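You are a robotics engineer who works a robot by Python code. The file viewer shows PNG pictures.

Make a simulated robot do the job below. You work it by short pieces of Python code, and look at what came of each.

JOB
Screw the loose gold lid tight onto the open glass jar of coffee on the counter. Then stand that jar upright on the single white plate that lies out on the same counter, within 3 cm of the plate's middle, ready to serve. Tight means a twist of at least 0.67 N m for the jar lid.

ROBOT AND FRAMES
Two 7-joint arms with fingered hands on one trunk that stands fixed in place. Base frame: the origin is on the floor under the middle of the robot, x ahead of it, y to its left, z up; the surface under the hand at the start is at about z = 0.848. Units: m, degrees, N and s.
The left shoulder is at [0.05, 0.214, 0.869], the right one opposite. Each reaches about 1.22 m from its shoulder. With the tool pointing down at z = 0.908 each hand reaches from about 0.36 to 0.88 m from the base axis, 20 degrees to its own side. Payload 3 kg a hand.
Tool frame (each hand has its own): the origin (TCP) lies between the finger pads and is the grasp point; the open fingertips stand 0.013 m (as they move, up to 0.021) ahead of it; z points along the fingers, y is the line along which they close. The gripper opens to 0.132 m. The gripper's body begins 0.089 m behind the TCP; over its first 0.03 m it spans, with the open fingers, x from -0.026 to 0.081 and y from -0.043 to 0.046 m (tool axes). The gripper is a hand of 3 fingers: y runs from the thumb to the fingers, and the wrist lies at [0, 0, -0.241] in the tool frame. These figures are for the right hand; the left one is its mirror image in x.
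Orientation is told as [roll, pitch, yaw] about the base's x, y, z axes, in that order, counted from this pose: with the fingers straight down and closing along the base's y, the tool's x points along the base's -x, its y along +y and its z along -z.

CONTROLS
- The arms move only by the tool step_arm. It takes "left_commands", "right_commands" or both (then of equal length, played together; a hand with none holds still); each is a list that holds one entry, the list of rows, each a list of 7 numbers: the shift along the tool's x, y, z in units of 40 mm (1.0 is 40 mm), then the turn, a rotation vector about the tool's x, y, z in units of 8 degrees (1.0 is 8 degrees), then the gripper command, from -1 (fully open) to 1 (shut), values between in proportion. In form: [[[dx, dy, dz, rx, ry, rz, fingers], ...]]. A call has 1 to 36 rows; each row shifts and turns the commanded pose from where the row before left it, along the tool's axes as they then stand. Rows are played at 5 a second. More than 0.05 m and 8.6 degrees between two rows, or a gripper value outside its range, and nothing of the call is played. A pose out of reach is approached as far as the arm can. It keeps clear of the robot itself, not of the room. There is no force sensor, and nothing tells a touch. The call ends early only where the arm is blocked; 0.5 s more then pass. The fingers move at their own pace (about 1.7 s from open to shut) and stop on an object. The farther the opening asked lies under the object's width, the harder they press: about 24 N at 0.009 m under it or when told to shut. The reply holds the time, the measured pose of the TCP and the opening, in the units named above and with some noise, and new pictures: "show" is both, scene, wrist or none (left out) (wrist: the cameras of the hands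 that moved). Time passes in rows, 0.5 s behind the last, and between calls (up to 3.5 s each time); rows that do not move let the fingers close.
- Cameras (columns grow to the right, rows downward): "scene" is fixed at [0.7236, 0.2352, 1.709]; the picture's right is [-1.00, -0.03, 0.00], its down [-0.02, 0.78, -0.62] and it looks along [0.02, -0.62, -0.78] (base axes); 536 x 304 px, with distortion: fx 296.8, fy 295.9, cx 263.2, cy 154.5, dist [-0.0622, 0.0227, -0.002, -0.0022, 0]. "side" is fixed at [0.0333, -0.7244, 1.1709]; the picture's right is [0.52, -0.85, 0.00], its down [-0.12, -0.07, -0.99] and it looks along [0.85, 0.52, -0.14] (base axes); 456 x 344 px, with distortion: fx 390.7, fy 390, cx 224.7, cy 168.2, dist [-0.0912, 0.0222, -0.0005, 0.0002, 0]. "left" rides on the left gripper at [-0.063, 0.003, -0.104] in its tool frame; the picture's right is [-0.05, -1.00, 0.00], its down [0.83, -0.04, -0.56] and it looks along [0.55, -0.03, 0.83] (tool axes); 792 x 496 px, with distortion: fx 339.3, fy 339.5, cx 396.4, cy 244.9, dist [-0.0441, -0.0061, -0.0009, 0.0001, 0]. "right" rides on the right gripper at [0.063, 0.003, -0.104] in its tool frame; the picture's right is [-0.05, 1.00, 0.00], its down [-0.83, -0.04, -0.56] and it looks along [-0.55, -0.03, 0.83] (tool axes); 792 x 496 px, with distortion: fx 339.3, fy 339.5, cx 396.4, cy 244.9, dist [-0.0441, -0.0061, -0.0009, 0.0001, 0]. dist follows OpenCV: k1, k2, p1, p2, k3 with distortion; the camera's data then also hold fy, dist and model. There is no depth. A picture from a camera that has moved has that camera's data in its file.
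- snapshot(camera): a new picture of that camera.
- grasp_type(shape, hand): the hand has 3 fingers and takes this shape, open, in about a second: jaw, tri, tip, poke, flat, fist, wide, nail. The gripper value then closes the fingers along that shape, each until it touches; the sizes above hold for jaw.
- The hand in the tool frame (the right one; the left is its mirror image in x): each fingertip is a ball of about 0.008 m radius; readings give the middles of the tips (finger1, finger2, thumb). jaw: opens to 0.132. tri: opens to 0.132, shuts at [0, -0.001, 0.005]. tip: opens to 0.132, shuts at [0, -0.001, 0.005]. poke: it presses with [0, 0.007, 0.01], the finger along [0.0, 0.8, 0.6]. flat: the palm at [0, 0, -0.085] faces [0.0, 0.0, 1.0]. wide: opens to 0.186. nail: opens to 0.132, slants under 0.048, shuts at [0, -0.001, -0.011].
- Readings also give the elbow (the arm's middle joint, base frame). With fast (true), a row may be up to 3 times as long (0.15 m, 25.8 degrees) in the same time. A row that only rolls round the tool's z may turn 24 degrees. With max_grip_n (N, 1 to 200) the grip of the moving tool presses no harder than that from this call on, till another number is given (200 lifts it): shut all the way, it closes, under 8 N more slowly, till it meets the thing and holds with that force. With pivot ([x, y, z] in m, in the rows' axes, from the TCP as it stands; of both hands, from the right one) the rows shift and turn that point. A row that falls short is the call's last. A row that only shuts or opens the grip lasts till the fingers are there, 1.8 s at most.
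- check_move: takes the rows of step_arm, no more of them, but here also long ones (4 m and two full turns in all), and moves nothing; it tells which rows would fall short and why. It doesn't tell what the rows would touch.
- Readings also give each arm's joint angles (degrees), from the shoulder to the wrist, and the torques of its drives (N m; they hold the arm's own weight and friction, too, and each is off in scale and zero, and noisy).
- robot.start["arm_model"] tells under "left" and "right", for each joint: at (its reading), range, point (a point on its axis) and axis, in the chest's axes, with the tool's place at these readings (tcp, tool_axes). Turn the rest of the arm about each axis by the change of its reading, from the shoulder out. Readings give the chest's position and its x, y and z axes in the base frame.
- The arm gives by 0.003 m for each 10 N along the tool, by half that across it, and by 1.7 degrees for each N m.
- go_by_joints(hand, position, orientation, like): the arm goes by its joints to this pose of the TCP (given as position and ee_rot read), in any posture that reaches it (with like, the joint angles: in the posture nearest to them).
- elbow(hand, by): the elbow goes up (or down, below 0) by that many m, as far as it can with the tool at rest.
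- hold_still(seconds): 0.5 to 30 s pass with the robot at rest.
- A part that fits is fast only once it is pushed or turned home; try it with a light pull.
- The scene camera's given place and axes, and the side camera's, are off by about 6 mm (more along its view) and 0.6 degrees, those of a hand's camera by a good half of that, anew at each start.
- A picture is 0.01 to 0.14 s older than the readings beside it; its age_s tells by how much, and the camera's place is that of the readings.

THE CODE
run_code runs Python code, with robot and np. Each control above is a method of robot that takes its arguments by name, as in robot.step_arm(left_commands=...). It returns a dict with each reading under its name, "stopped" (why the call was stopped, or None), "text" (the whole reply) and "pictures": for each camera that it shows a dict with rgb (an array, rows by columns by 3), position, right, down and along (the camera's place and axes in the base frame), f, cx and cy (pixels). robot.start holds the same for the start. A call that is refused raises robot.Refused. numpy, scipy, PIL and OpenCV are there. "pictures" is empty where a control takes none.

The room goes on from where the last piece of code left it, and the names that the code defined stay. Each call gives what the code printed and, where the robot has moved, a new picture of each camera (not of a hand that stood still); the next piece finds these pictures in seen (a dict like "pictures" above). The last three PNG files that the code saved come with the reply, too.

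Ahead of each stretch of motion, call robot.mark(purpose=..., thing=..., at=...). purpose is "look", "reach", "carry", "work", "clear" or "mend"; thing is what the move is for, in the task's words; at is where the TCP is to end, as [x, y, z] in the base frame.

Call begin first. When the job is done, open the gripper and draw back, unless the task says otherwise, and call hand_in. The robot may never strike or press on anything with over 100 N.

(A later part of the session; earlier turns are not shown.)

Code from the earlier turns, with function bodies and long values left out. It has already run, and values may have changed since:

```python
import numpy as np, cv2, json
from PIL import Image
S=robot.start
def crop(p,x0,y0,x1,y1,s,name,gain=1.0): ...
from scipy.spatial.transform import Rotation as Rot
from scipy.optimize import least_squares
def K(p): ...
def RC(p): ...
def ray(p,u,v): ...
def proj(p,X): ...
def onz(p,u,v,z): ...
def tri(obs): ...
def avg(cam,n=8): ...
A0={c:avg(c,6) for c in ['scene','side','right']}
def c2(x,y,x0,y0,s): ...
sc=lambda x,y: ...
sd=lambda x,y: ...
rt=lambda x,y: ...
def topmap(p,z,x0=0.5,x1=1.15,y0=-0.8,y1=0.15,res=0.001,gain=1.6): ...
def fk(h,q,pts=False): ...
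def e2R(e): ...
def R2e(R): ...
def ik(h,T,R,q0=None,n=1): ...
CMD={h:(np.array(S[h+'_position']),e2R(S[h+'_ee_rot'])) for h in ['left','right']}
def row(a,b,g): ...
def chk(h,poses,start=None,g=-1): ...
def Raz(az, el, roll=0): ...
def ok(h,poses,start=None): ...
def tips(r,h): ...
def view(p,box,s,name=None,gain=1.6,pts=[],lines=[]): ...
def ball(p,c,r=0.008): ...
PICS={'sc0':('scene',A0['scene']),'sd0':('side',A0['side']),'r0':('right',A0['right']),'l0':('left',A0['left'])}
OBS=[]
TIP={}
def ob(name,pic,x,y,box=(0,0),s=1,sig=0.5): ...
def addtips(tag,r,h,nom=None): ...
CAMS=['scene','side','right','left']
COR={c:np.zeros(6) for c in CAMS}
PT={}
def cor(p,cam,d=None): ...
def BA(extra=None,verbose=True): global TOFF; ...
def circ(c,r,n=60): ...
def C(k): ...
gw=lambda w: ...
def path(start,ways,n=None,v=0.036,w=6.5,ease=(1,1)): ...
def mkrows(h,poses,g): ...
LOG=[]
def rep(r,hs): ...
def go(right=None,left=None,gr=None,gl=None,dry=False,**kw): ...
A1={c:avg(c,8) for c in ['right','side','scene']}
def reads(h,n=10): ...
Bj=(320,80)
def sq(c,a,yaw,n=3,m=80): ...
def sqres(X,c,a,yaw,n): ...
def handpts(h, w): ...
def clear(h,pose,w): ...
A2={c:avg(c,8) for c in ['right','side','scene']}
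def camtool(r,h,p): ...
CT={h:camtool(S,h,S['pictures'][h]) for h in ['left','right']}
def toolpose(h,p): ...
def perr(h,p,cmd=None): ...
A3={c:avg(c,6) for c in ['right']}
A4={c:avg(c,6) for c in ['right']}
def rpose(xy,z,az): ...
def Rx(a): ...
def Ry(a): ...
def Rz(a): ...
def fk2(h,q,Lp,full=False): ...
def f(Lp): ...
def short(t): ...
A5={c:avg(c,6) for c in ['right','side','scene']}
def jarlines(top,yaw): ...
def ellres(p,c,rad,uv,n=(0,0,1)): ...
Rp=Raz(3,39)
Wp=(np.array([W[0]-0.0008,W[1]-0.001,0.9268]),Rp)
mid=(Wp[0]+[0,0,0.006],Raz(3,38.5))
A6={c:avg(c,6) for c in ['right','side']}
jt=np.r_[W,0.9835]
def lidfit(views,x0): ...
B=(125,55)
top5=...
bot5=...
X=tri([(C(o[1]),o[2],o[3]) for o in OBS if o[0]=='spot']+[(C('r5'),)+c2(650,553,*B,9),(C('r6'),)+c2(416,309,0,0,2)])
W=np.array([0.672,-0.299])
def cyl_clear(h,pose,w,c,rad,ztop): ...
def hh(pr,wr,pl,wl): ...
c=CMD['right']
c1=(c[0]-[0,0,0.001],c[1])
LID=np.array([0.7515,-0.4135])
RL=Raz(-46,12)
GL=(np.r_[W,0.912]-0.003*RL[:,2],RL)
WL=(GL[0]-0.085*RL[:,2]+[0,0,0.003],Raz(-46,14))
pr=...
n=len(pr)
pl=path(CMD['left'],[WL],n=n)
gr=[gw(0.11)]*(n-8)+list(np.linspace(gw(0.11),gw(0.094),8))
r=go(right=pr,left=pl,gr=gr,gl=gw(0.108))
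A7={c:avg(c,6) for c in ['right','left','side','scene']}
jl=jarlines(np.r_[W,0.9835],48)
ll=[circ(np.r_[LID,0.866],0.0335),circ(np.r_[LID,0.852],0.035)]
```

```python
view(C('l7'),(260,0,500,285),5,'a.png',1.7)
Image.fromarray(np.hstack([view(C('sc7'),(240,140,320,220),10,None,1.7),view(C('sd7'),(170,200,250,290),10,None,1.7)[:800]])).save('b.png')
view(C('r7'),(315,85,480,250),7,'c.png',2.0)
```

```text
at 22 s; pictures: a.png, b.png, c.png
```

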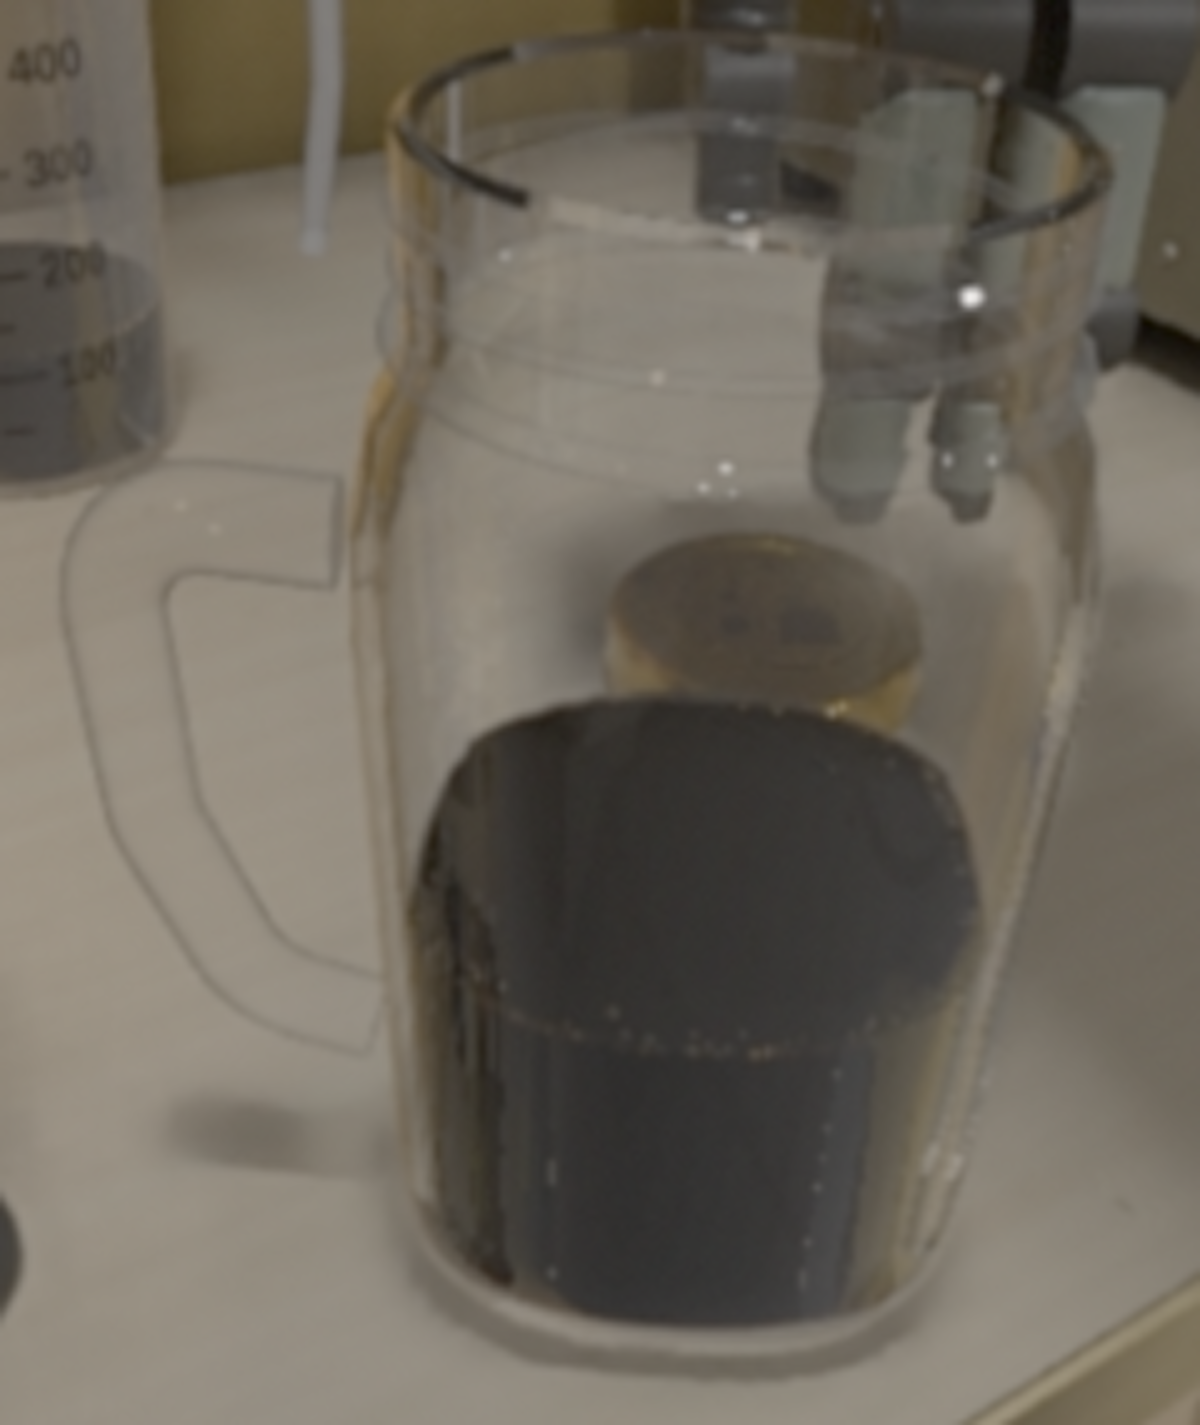

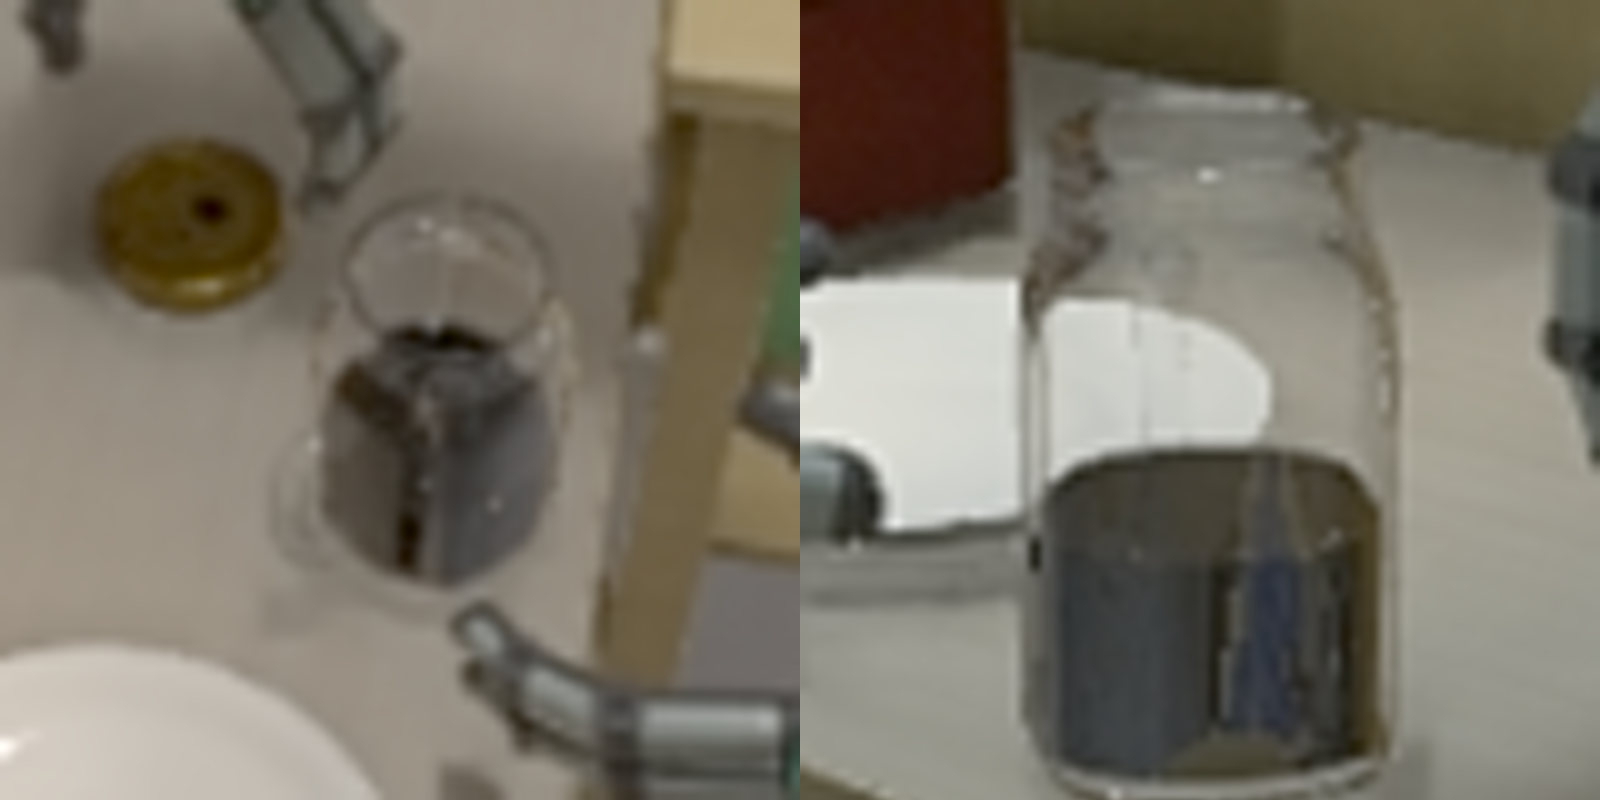

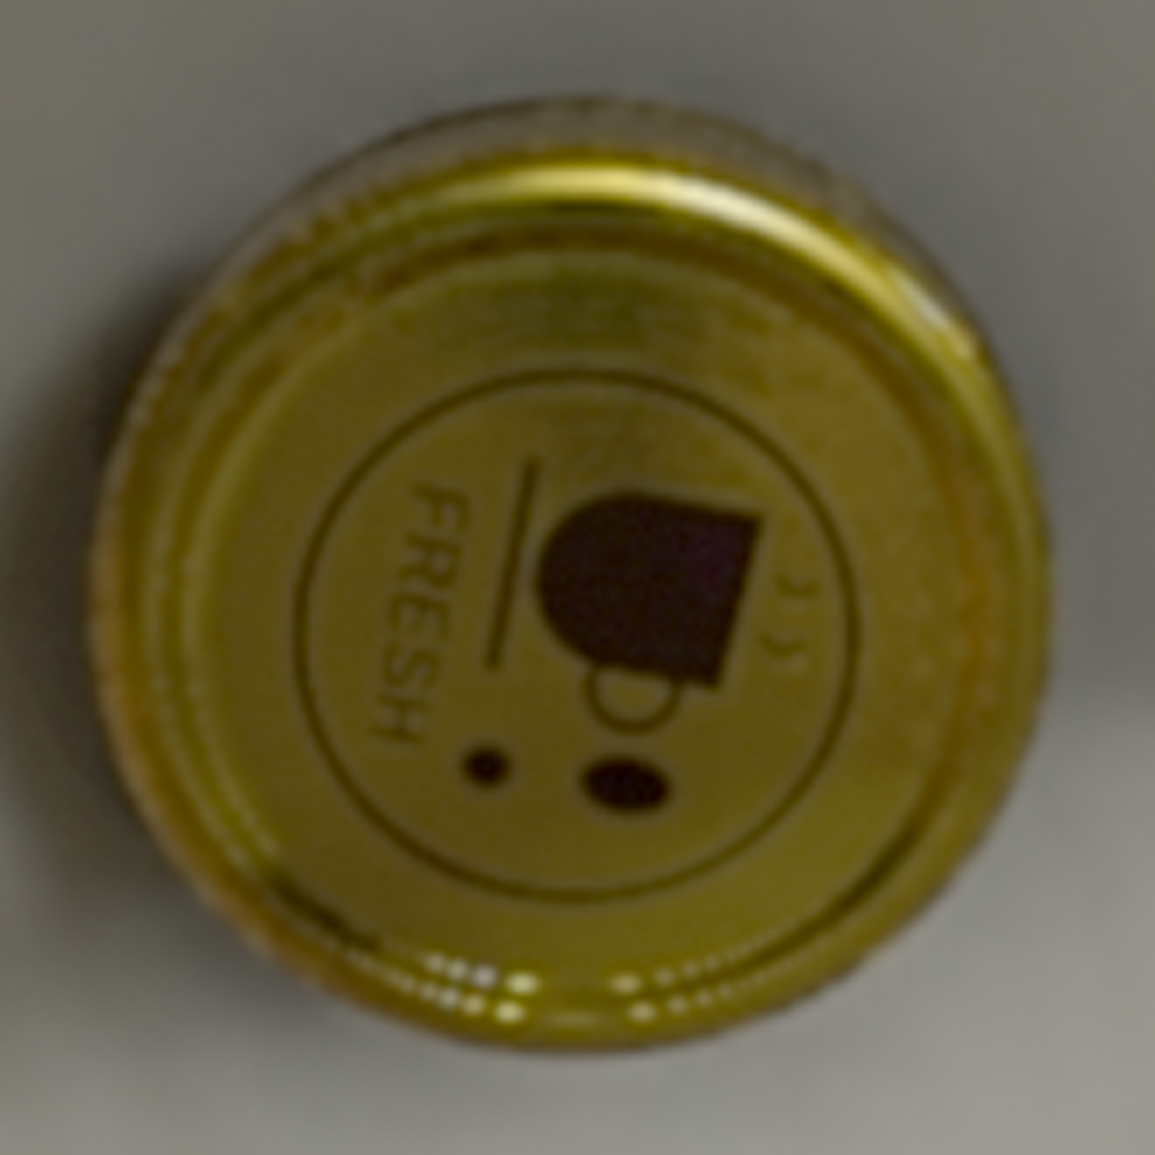

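```python
view(C('l7'),(560,0,792,240),6,'a.png',1.7)
view(C('l7'),(180,0,400,130),6,'b.png',1.7)
Image.fromarray(np.hstack([view(C('sd7'),(100,170,320,270),7,None,1.7,pts=np.r_[tips(r,'left'),tips(r,'right')])])).save('c.png')
```

```text
at 22 s; pictures: a.png, b.png, c.png
```

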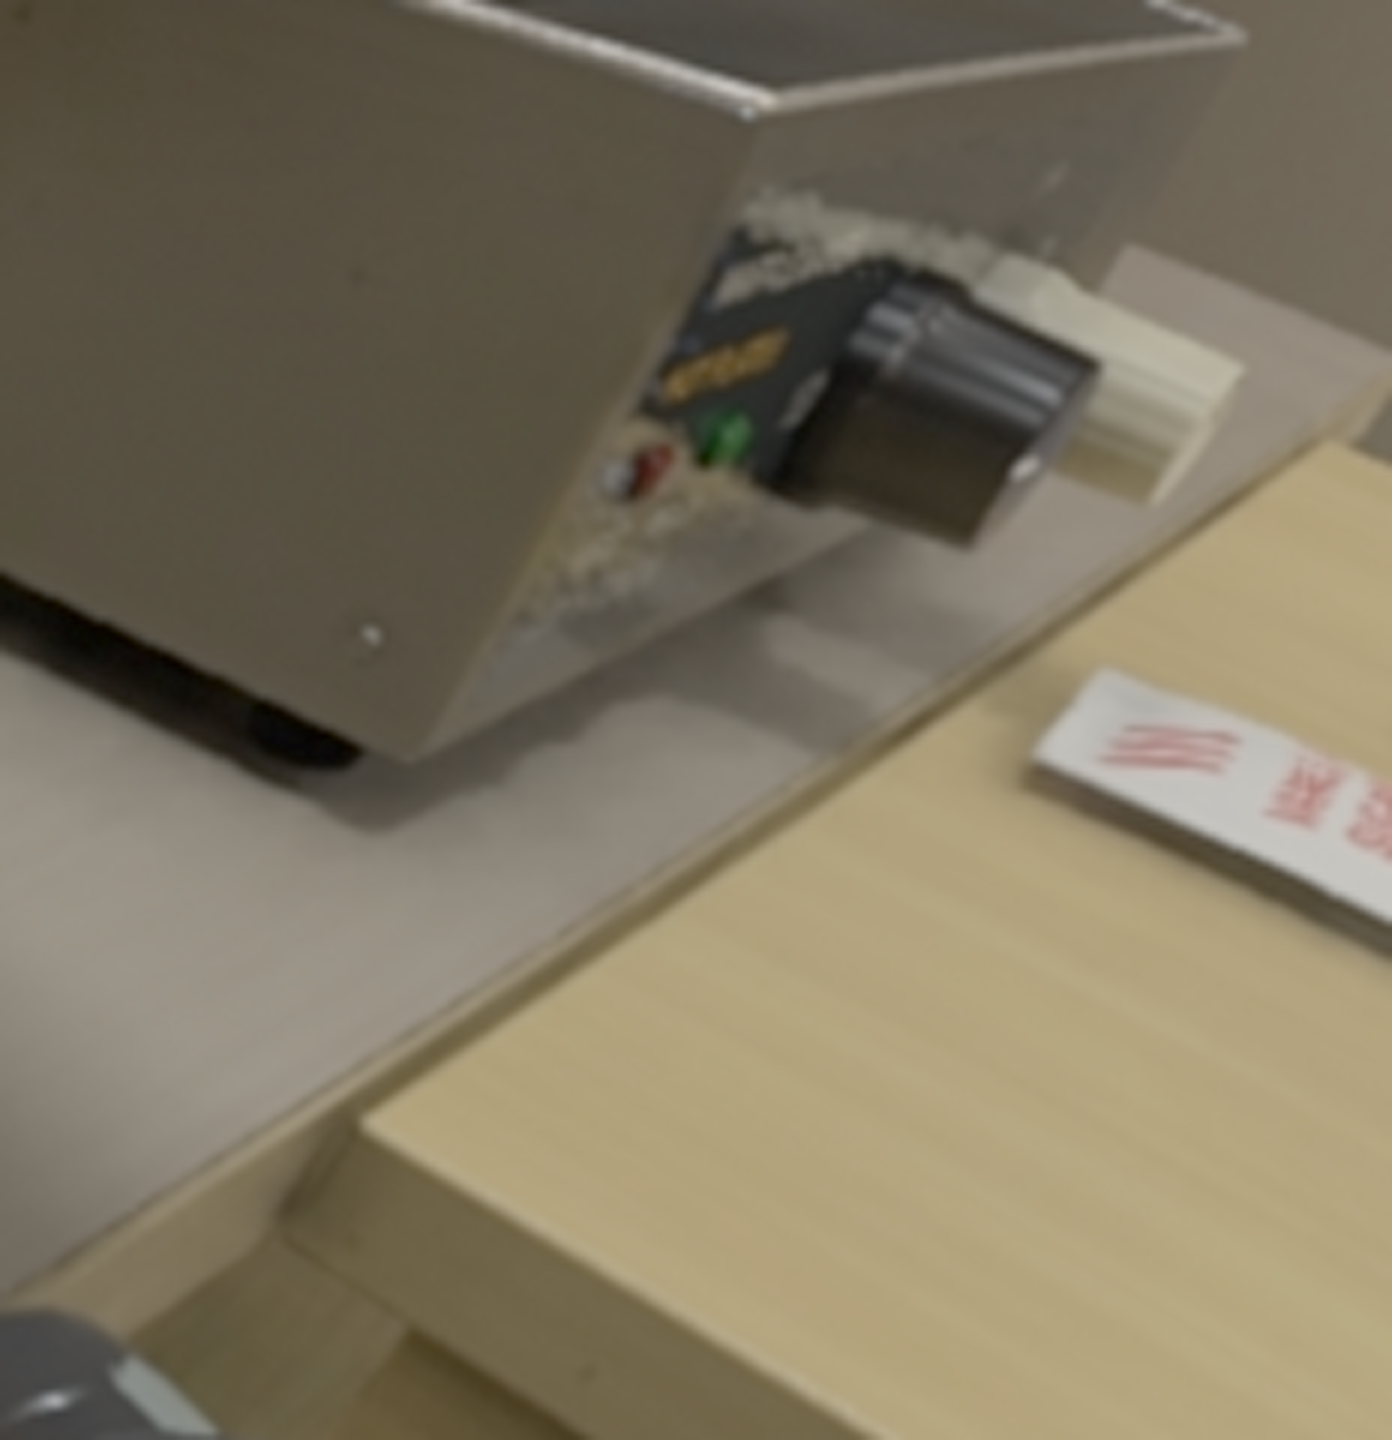

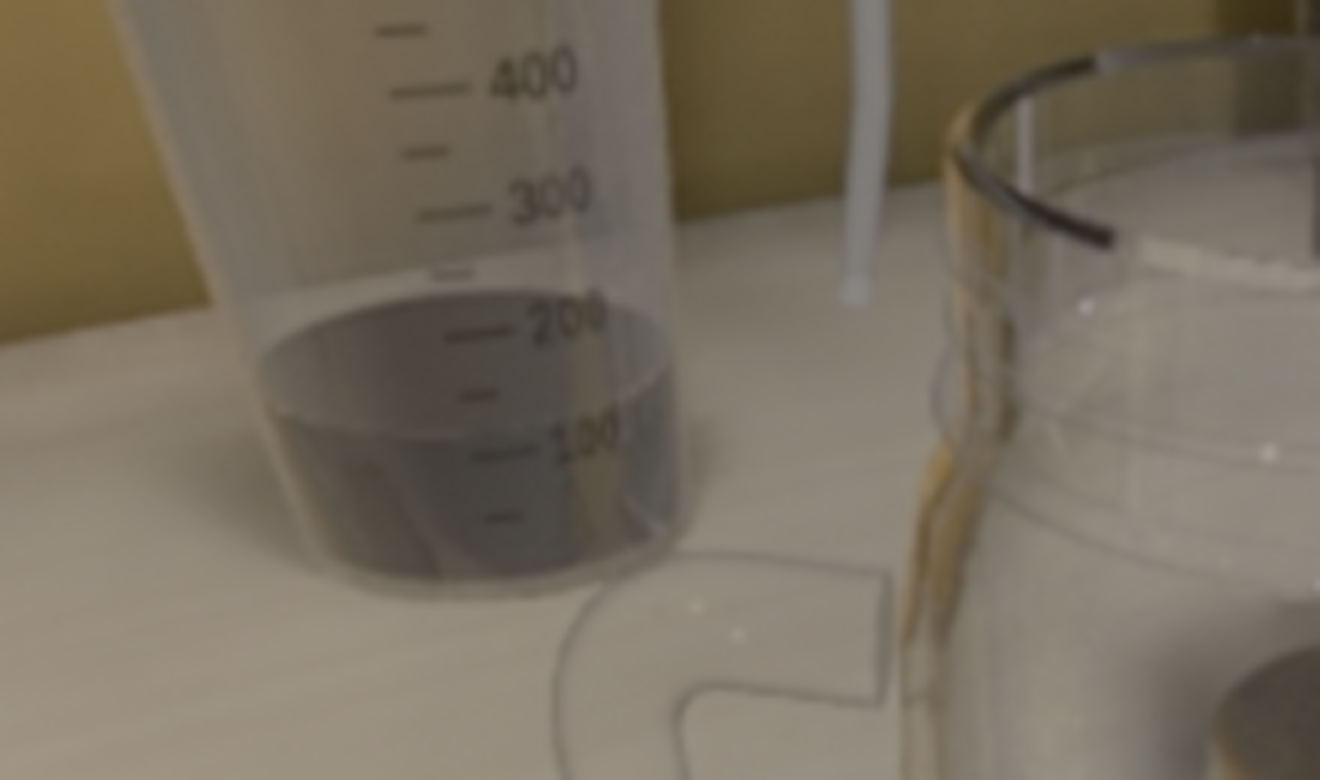

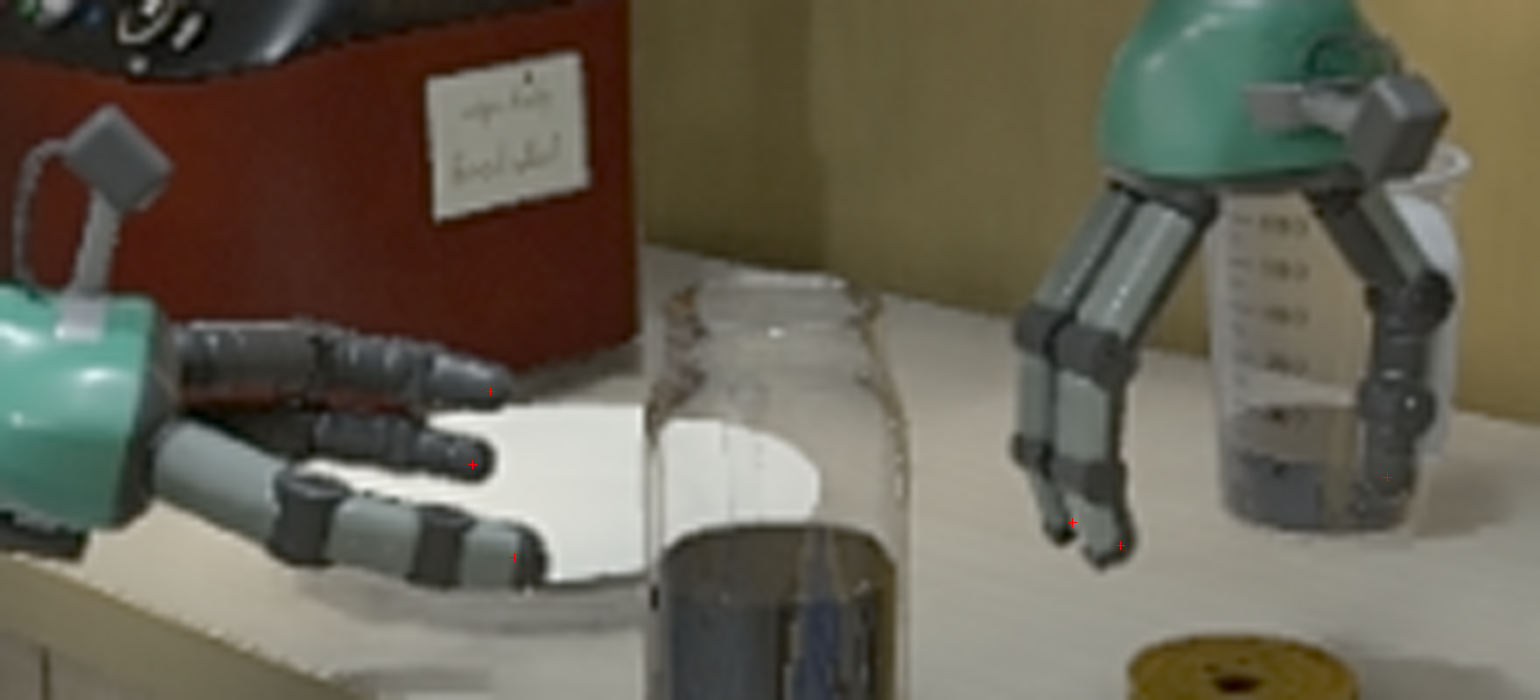

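```python
CTN={'right':np.array([0.063,0.003,-0.1037]),'left':np.array([-0.063,0.003,-0.1037])}
HP={}
def reg(k,h,p,rd):
    R=Rot.from_matrix(RC(p).T@CT[h][1].T).as_matrix();Tc=p['position']-R@CTN[h];T=(Tc+np.array(rd[h+'_position']))/2
    q=dict(p);q['position']=T+R@CTN[h];PICS[k]=(h,q);HP[k]=(T,R)
for k,h,p,rd in [('r0','right',A0['right'],S),('l0','left',A0['left'],S),('r1','right',A1['right'],LOG[0]),('r2','right',A2['right'],LOG[1]),('r3','right',A3['right'],LOG[2]),('r4','right',A4['right'],LOG[3]),('r5','right',A5['right'],LOG[4]),('r6','right',A6['right'],LOG[5]),('r7','right',A7['right'],LOG[7]),('l7','left',A7['left'],LOG[7])]:
    reg(k,h,p,rd);print(k,HP[k][0])
TIPK={n:({'R0':'r0','L0':'l0','R1':'r1'}[n[:2]],v[2]) for n,v in TIP.items()}
for tag,k,h in [('R7','r7','right'),('L7','l7','left'),('R2','r2','right')]:
    for n,t in zip(['f1','f2','th'],(LOG[1] if tag=='R2' else LOG[7])[h+'_fingertips']): TIPK[tag+n]=(k,np.array([np.round(t[0]/.012)*.012,t[1],.004 if n=='th' else .005]))
ob('L7f1','l7',463,397,(0,0),2,2.5);ob('L7f2','l7',490,503,(0,0),2,2.5);ob('L7th','l7',1122,480,(0,0),2,2.5)
ob('R7f1','r7',1112,390,(0,0),2,2.5);ob('R7f2','r7',1084,499,(0,0),2,2.5);ob('R7th','r7',521,474,(0,0),2,2.5)
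ob('R2f1','r2',1135,391,(0,0),2,2.5);ob('R2f2','r2',1106,500,(0,0),2,2.5);ob('R2th','r2',498,478,(0,0),2,2.5)
for n,x,y in [('L7f1',492,386),('L7f2',474,458),('L7th',520,556),('R7f2',1063,522),('R7f1',1112,544),('R7th',1387,476)]: ob(n,'sd7',x,y,(100,170),7,.7)
Bl=(560,0)
for n,x,y in [('wb1',760,106),('wb0',410,762),('tab',361,1126),('sug3',1029,755),('sug4',1101,667),('red',647,470),('green',729,438)]: ob(n,'l7',x,y,Bl,6,.8)
ob('hand_bot','l7',855,298,(180,0),6,1)
ob('m400','l7',470,88,(180,0),6,.7);ob('m400','r1',1456,33,(0,0),2,.8)
ob('screw1','l7',988,100,(0,0),2,.8);ob('screw1','r1',455,157,(0,0),2,.8);ob('screw1','r6',13,427,(0,0),2,.8)
ob('wb2','r5',192,561,(0,0),2,.8);ob('wb2','r6',191,627,(0,0),2,.8);ob('wb2','r2',545,531,(0,0),2,1.5)
ob('tow1','r5',217,866,(0,0),2,.8);ob('tow1','r6',195,948,(0,0),2,.8)
ob('seam','r1',676,258,(0,0),2,.8);ob('seam','r2',533,152,(0,0),2,.8);ob('seam','r3',433,179,(0,0),2,.8);ob('seam','r4',421,181,(0,0),2,.8);ob('seam','r6',197,436,(0,0),2,1)
ob('screw2','r1',769,779,(0,0),2,.8);ob('screw2','r2',756,946,(0,0),2,.8)
Bc=(315,85)
for n,a,b in [('bean',(625,785),(903,602)),('dot',(486,766),(853,647)),('cc1',(763,521),(570,510)),('cc2',(718,686),(775,556))]:
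    ob(n,'r7',*a,Bc,7,.5);ob(n,'r5',*b,(125,55),9,.7)
ob('bean','r0',122,517,(540,160),5,.6);ob('bean','r6',470,319,(0,0),2,.6)
ob('spot','r7',652,588,Bc,7,.7);ob('spot','r5',655,552,(125,55),9,1)
CIRC=[]  # name, pic, radius name, dz name, points, sigma
def oc(n,k,rn,dz,pts,box=(0,0),s=1,sig=1.0): CIRC.append((n,k,rn,dz,np.array([c2(x,y,*box,s) for x,y in pts]),sig))
oc('lid','r7','ring',None,[(300,640),(380,455),(575,374),(770,450),(855,635),(775,820),(577,897),(380,825)],Bc,7,.6)
oc('lid','r7','lidtop','edge',[(88,620),(150,815),(320,990),(570,1053),(820,985),(990,815),(1050,600)],Bc,7,1.2)
oc('lid','r7','lidbot','h',[(250,222),(400,133),(580,95),(760,128),(900,230)],Bc,7,1.2)
oc('lid','r5','lidtop','edge',[(108,495),(140,553),(250,628),(420,693),(600,737),(800,757),(1000,748),(1170,708),(1250,660)],(125,55),9,1.5)
oc('lid','r5','lidbot','h',[(88,297),(140,220),(280,155),(480,135),(700,152),(900,198),(1080,268),(1210,360),(1274,450)],(125,55),9,1.5)
oc('lid','r5','ring',None,[(365,545),(450,490),(600,474),(930,530),(1050,630),(1000,678),(880,700),(600,668),(440,615)],(125,55),9,1.5)
oc('jarW','l7','rim',None,[(402,128),(430,82),(510,52),(650,35),(850,48),(1030,98),(1090,145),(1100,185),(1050,218),(980,238),(750,238),(525,200),(450,170)],(260,0),5,1.5)
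oc('jarW','sc7','rim',None,[(346,275),(375,220),(450,196),(520,222),(548,275),(520,330),(375,325)],(240,140),10,.8)
oc('jarW','r6','rimo',None,[(128,1170-700),(175,1235-700),(300,1293-700),(560,1330-700),(800,1298-700),(980,1230-700),(1068,1140-700)],(295,310-0.2),5,3)
oc('jar','r4','rimo',None,[(146,480),(190,540),(300,602),(560,651),(800,618),(980,540),(1040,450)],(295,310),5,2)
oc('jar','r1','rim',None,[(442,1130),(470,1110),(520,1098),(800,1073),(870,1088),(902,1108),(880,1138),(835,1160),(700,1178),(560,1180),(470,1160)],Bj,7,1.2)
SC={'ring':.0195,'lidtop':.034,'lidbot':.035,'h':-.013,'edge':-.001,'rim':.030,'rimo':.031}
PT['lid']=np.array([.753,-.412,.865]);PT['jarW']=np.r_[W,.9835];DK={k:np.zeros(3) for k in HP}
def circres(p,c,rad,uv):
    # distance on the circle's plane, scaled to pixels by the local jacobian
    x=cv2.undistortPoints(uv[:,None].astype(float),K(p),np.array(p['dist']))[:,0];d=np.c_[x,np.ones(len(x))]@RC(p)
    X=p['position']+d*((c[2]-p['position'][2])/d[:,2])[:,None];e=X-c;rr=np.linalg.norm(e[:,:2],axis=1);e/=rr[:,None]
    Q=c+e*rad;tg=np.c_[-e[:,1],e[:,0],0*rr];U=proj(p,Q);T=proj(p,Q+1e-4*tg)-U;T/=np.linalg.norm(T,axis=1)[:,None]
    return (uv-U)[:,0]*T[:,1]-(uv-U)[:,1]*T[:,0]
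def C(k):
    c,p=PICS[k];q=cor(p,c)
    if k in DK: q['position']=q['position']+DK[k]
    return q
def BA2(extra=None,show=None):
    global TOFF
    names=sorted(({o[0] for o in OBS}|{o[0] for o in CIRC})-set(TIPK));ks=list(HP);sn=list(SC)
    for n in names:
        if n not in PT: PT[n]=tri([(C(o[1]),o[2],o[3]) for o in OBS if o[0]==n])[0]
    x0=np.r_[np.concatenate([COR[c] for c in CAMS]),TOFF,[SC[n] for n in sn],np.concatenate([DK.get(k,np.zeros(3)) for k in ks]),np.concatenate([PT[n] for n in names])]
    i1=26+len(sn);i2=i1+3*len(ks);by={}
    for o in OBS: by.setdefault(o[1],[]).append(o)
    def f(x,det=False):
        D={c:x[6*i:6*i+6] for i,c in enumerate(CAMS)};s_=dict(zip(sn,x[26:i1]));s_[None]=0;dk=dict(zip(ks,x[i1:i2].reshape(-1,3)));X=dict(zip(names,x[i2:].reshape(-1,3)))
        for n,(k,t) in TIPK.items(): X[n]=HP[k][0]+dk[k]+HP[k][1]@(t+[0,-np.sign(t[1])*x[24],x[25]])
        Q={}
        for k,(c,p) in PICS.items():
            Q[k]=cor(p,c,D[c])
            if k in dk: Q[k]['position']=Q[k]['position']+dk[k]
        r={k:(proj(Q[k],[X[o[0]] for o in os])-[o[2:4] for o in os])/np.array([o[4] for o in os])[:,None] for k,os in by.items()}
        rc=[circres(Q[k],X[n]+[0,0,s_[dz]],s_[rn],uv)/sg for n,k,rn,dz,uv,sg in CIRC]
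        if det: return D,X,s_,dk,r,rc
        pr=[D[c]/(np.array([.004,.004,.007,.007,.007,.007])*(1 if c in('scene','side') else .55)) for c in CAMS]
        return np.r_[np.concatenate([v.ravel() for v in r.values()]),np.concatenate(rc),np.concatenate(pr),x[24:26]/.002,x[i1:i2]/.0007,extra(X,s_) if extra else []]
    s=least_squares(f,x0,loss='soft_l1',f_scale=2,x_scale=0.002,max_nfev=25);D,X,s_,dk,r,rc=f(s.x,True)
    COR.update(D);PT.update({n:X[n] for n in names});TOFF=s.x[24:26];SC.update({n:s_[n] for n in sn});DK.update(dk)
    for c in CAMS: print(c,(D[c][:3]*1000).round(1),np.degrees(D[c][3:]).round(2))
    print('tipoff',TOFF,{k:round(v,4) for k,v in SC.items()});print({k:(v*1000).round(1).tolist() for k,v in dk.items()})
    for n in (show or names): print(n,X[n])
    print('big',[(o[0],k,(e*o[4]).round(1).tolist()) for k,os in by.items() for o,e in zip(os,r[k]) if np.abs(e).max()>2])
    print('circ',[(c[0],c[1],round(float(np.sqrt(np.mean(e**2))*c[5]),2)) for c,e in zip(CIRC,rc)])
ex=lambda X,s:[(X['jarW'][2]-X['jar'][2])/.0003,(s['rimo']-s['rim']-.0013)/.0005,(X['tab'][2]-.848)/.002,(X['bean'][2]-X['lid'][2])/.0003,(X['spot'][2]-X['lid'][2])/.0003,(s['edge']+.0007)/.0007]
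BA2(ex,['lid','jar','jarW','plate','tab','wb0','bean'])
```

```text
r0 [ 0.4403 -0.5019  1.159 ]
l0 [ 0.5314 -0.0302  1.1093]
r1 [ 0.8154 -0.4616  1.0288]
r2 [ 0.9347 -0.5373  0.9606]
r3 [ 0.966  -0.5759  0.929 ]
r4 [ 0.9679 -0.5791  0.9274]
r5 [ 0.6715 -0.2973  0.9425]
r6 [ 0.6711 -0.2991  0.929 ]
r7 [ 0.7518 -0.4125  0.9256]
l7 [ 0.6132 -0.2381  0.9326]
scene [ 2.3 -5.9  2. ] [ 0.03 -0.02  0.26]
side [ 0.9 -2.  -2.8] [ 0.35 -0.16 -0.26]
right [-2.6 -1.7 -0.6] [ 0.57 -0.12 -0.06]
left [-2.  -3.5 -3.8] [0.29 0.19 0.25]
tipoff [-0.0006  0.0013] {'ring': np.float64(0.0203), 'lidtop': np.float64(0.0349), 'lidbot': np.float64(0.036), 'h': np.float64(-0.0132), 'edge': np.float64(-0.0004), 'rim': np.float64(0.0305), 'rimo': np.float64(0.0317)}
{'r0': [0.3, -0.3, -0.0], 'l0': [0.0, 0.7, -0.3], 'r1': [-0.3, -0.4, -0.1], 'r2': [-0.1, 0.5, -0.3], 'r3': [-0.2, -0.2, 0.3], 'r4': [0.3, 0.1, 0.0], 'r5': [0.2, -0.0, -0.3], 'r6': [-0.2, -0.4, 0.2], 'r7': [0.0, 0.4, -0.3], 'l7': [0.1, -0.0, 0.8]}
lid [ 0.7549 -0.4126  0.8643]
jar [ 0.9688 -0.5796  0.9827]
jarW [ 0.6705 -0.2994  0.9827]
plate [ 0.7769 -0.1329  0.8687]
tab [ 0.5762 -0.4967  0.8469]
wb0 [ 0.6068 -0.5811  0.8653]
bean [ 0.7575 -0.4015  0.8643]
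big [('R1th', 'r1', [-6.9, 1.6])]
circ [('lid', 'r7', 0.27), ('lid', 'r7', 0.78), ('lid', 'r7', 0.51), ('lid', 'r5', 0.61), ('lid', 'r5', 0.66), ('lid', 'r5', 0.69), ('jarW', 'l7', 0.55), ('jarW', 'sc7', 0.41), ('jarW', 'r6', 1.38), ('jar', 'r4', 0.5), ('jar', 'r1', 0.41)]
at 22 s; pictures: none, as the robot has not moved
```

```python
W=PT['jarW'][:2].copy();LID=PT['lid'][:2].copy()
def onplane(p,u,v,c,az):
    o,d=ray(p,u,v);n=np.array([-np.sin(np.radians(az)),np.cos(np.radians(az)),0]);return o+d*((np.r_[c,0]-o)@n)/(d@n)
hp=[(338,533),(190,520),(120,575),(125,700),(155,815),(240,950),(300,995),(372,1012)]
ims=[]
for az in [40,46,52]:
    Hh=np.array([onplane(C('l7'),*c2(x,y,260,0,5),W,az) for x,y in hp])
    print(az,np.c_[np.linalg.norm(Hh[:,:2]-W,axis=1),Hh[:,2]].round(3).tolist())
    ims.append(view(C('sc7'),(258,155,308,210),10,None,1.5,lines=[Hh]))
Image.fromarray(np.hstack(ims)).save('a.png')
Hh=np.array([onplane(C('l7'),*c2(x,y,260,0,5),W,46) for x,y in hp]);HND=np.concatenate([np.linspace(a,b,5) for a,b in zip(Hh,Hh[1:])])
def hclear(pose,w):
    sp=handpts('left',w);X=pose[0]+sp[:,:3]@pose[1].T;return (np.linalg.norm(X[:,None]-HND[None],axis=2)-sp[:,3:4]-0.006).min()
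for az in [-15,-10,-5,0,5]:
  for el in [12,20]:
    R=Raz(az,el);G=(np.r_[W,0.914]-0.004*R[:,2],R);Bq=(G[0]-0.06*R[:,2],R)
    pl=path(CMD['left'],[Bq,G],v=0.02,w=5)
    print(az,el,len(pl),'handle',round(min(hclear(p,0.06) for p in pl),4),round(hclear(G,0.044),4),'jar',round(min(cyl_clear('left',p,0.06,W,0.042,0.984) for p in pl),4),short(ok('left',pl)))
```

```text
40 [[0.04, 0.942], [0.056, 0.942], [0.065, 0.936], [0.067, 0.92], [0.066, 0.905], [0.059, 0.885], [0.052, 0.878], [0.042, 0.876]]
46 [[0.039, 0.944], [0.054, 0.945], [0.062, 0.939], [0.065, 0.924], [0.064, 0.91], [0.057, 0.89], [0.05, 0.883], [0.041, 0.88]]
52 [[0.039, 0.946], [0.053, 0.948], [0.061, 0.942], [0.063, 0.928], [0.062, 0.914], [0.056, 0.895], [0.049, 0.887], [0.041, 0.884]]
-15 12 12 handle 0.0135 0.0116 jar 0.0091 ok
-15 20 12 handle 0.012 0.0111 jar 0.009 ok
-10 12 13 handle 0.0187 0.0141 jar 0.0091 ok
-10 20 13 handle 0.0172 0.0135 jar 0.0091 the arm  0.006/3.0
-5 12 14 handle 0.0238 0.0168 jar 0.0092 the arm  0.004/3.0
-5 20 14 handle 0.0224 0.0161 jar 0.0092 the arm  0.006/4.0
0 12 15 handle 0.0289 0.0196 jar 0.0094 the arm  0.004/4.0
0 20 15 handle 0.0275 0.0189 jar 0.0094 the arm  0.007/6.0
5 12 16 handle 0.0324 0.0225 jar 0.0093 the arm  0.006/5.0
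5 20 16 handle 0.0318 0.0217 jar 0.0093 the arm  0.004/3.0
at 22 s; pictures: scene, side, a.png
```

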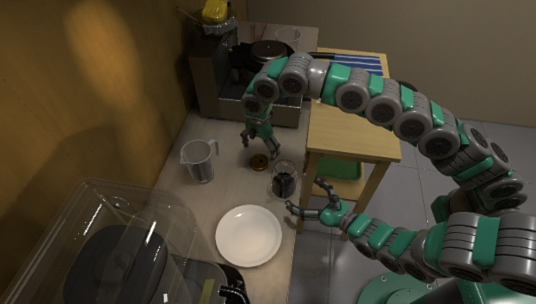

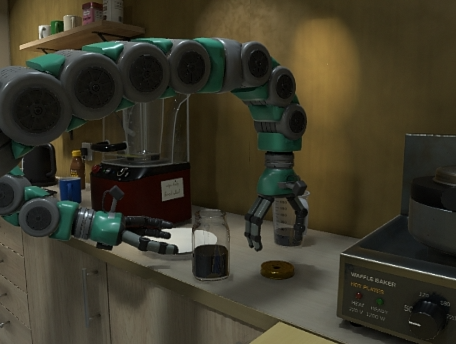

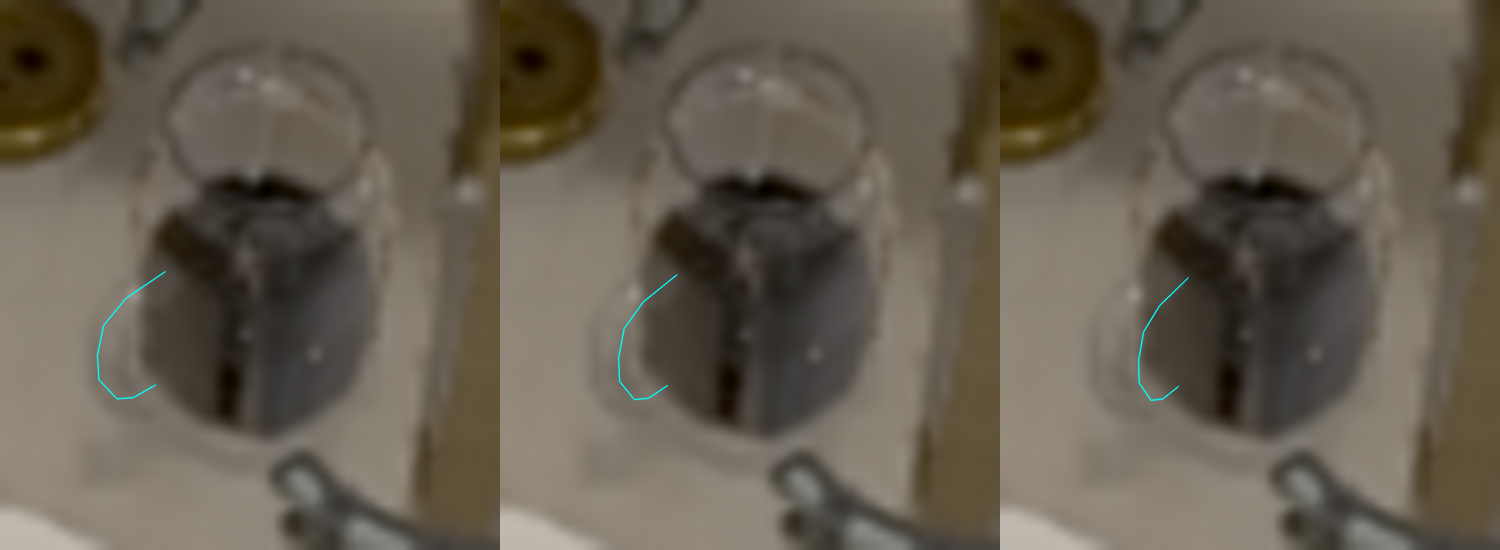

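```python
Hh=np.array([onplane(C('l7'),*c2(x,y,260,0,5),W,42) for x,y in hp]);HND=np.concatenate([np.linspace(a,b,5) for a,b in zip(Hh,Hh[1:])])
offR=HP['r7'][0]+DK['r7']-CMD['right'][0];offL=HP['l7'][0]+DK['l7']-CMD['left'][0];print(offR,offL)
RL=Raz(-17,12);GL=(np.r_[W,0.921]-0.0038*RL[:,2]-offL,RL);Bq=(GL[0]-0.05*RL[:,2],RL)
pl=path(CMD['left'],[Bq,GL],v=0.014,w=4.5)
Rg=Raz(60,90);GRl=(np.r_[LID,0.8652]-offR,Rg)
pr=path(CMD['right'],[(GRl[0]+[0,0,0.02],Rg),GRl],n=len(pl))
print(len(pl),'handle',min(hclear(p,0.06) for p in pl),hclear(GL,0.044),'jar',min(cyl_clear('left',p,0.06,W,0.042,0.984) for p in pl))
print('right vs jar',min(cyl_clear('right',p,0.055,W,0.042,0.984) for p in pr))
go(right=pr,left=pl,dry=True)
ex_r=[(np.r_[LID,0.95],Rg),(np.r_[W+[.02,-.03],1.015],Raz(64,90)),(np.r_[W,0.985],Raz(64,90))]+[(np.r_[W,0.984],Raz(64-a,90)) for a in range(30,421,30)]
go(right=pr[1::2]+[GRl]+ex_r,left=pl[1::2]+[GL]*(1+len(ex_r)),dry=True)
print('hands',min(hh((np.r_[W,0.983],Raz(a,90)),0.05,GL,0.045) for a in range(0,360,10)))
```

```text
[0.0003 0.0014 0.0003] [ 0.0011 -0.0011  0.0001]
13 handle 0.01644386716820704 0.00900115989414547 jar 0.008810892218918474
right vs jar 0.028010496278000705
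right 13 max step 0.005700695437813703 1.2297316529508168e-14
left 13 max step 0.01641268643674736 5.157629144878536
every row is in reach
left fingertips at the last pose, as now bent (base frame): [[0.691, -0.24, 0.932], [0.686, -0.239, 0.909], [0.651, -0.359, 0.921]]
right fingertips at the last pose, as now bent (base frame): [[0.703, -0.398, 0.86], [0.715, -0.377, 0.86], [0.8, -0.44, 0.861]]
right 24 max step 0.12366233597952489 30.000000000000018
left 24 max step 0.026822261639199513 10.147414629096795
right hand would fall short: row 22, 23, 24 (row 22: joint 7 at its end (1 is at the shoulder); short by 0.0 m and 21.0 degrees; another posture of the arm reaches the last pose)
left fingertips at the last pose, as now bent (base frame): [[0.691, -0.24, 0.932], [0.686, -0.239, 0.909], [0.651, -0.359, 0.92]]
right fingertips at the last pose, as now bent (base frame): [[0.654, -0.248, 0.98], [0.678, -0.246, 0.98], [0.674, -0.352, 0.981]]
hands 0.013076815594373781
at 22 s; pictures: scene, side
```

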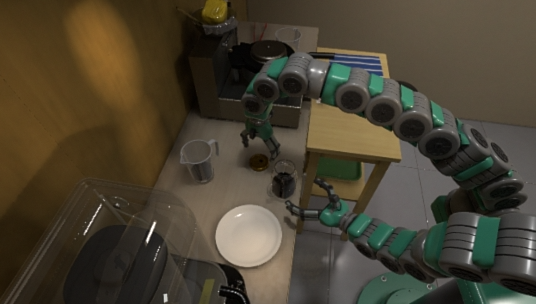

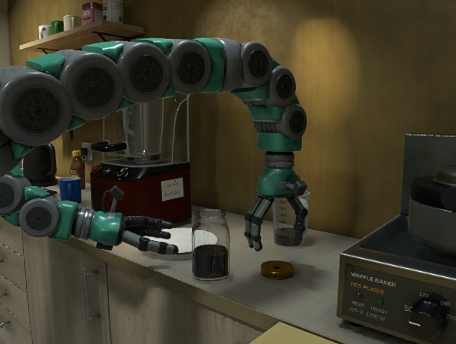

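```python
robot.mark(purpose='reach',thing='gold lid (right hand) and glass jar (left hand)',at=[float(x) for x in GRl[0]])
n=len(pl)
r=go(right=pr,left=pl,gr=gw(0.086),gl=[gw(0.108)]*(n-3)+[gw(0.104),gw(0.100),gw(0.098)])
def shoot(i,r,cams=('right','left','side','scene'),n=6):
    for c in cams:
        p=avg(c,n);k={'right':'r','left':'l','side':'sd','scene':'sc'}[c]+str(i)
        if c in CTN: reg(k,c,p,r);print(k,HP[k][0],'off',((HP[k][0]-CMD[c][0])*1000).round(1),np.degrees(Rot.from_matrix(HP[k][1]@CMD[c][1].T).as_rotvec()).round(2))
        else: PICS[k]=(c,p)
shoot(8,r)
jl=jarlines(PT['jarW'],42)+[Hh];ll=[circ(PT['lid'],0.0349),circ(PT['lid'],0.0203)]
view(C('r8'),(0,0,792,496),2,'a.png',1.8,lines=ll)
view(C('l8'),(0,0,792,496),2,'b.png',1.8,lines=jl)
view(C('sd8'),(130,190,320,300),8,'c.png',1.7)
```

```text
t 24.7 stopped None
right [ 0.7539 -0.4142  0.8655] [0.1, 0.1, 59.9] err mm [-0.7 -0.2  0.6] deg [-0.04  0.14 -0.1 ] w 0.087
   q [0.5, 20.6, 10.6, 7.9, -10.0, 28.4, -168.4] tau [0.45, -22.96, -2.37, -3.74, 0.0, -0.09, -0.01] elbow [0.5286, -0.336, 1.2271]
   tips [[0.0119, 0.0512, 0.0056], [-0.012, 0.0516, 0.0052], [-0.0001, -0.0525, 0.0043]]
left [ 0.6654 -0.2977  0.9209] [0.7, -77.9, -17.7] err mm [-0.4 -0.4 -0.8] deg [ 0.17  0.05 -0.02] w 0.0971
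   q [-62.2, 15.3, 14.2, 27.4, 28.9, -22.5, 62.2] tau [0.64, -17.93, -5.11, -1.91, -0.86, -0.73, -0.01] elbow [0.34, -0.0947, 1.1944]
   tips [[-0.0124, 0.055, 0.0055], [0.0111, 0.0545, 0.0059], [0.0001, -0.0583, 0.0042]]
r8 [ 0.7545 -0.4144  0.8658] off [-0.1 -0.4  0.9] [ 0.09  0.21 -0.15]
l8 [ 0.6658 -0.2982  0.9208] off [-0.  -0.9 -0.9] [ 0.15  0.04 -0.05]
at 25 s; pictures: scene, right, left, side, a.png, b.png, c.png
```

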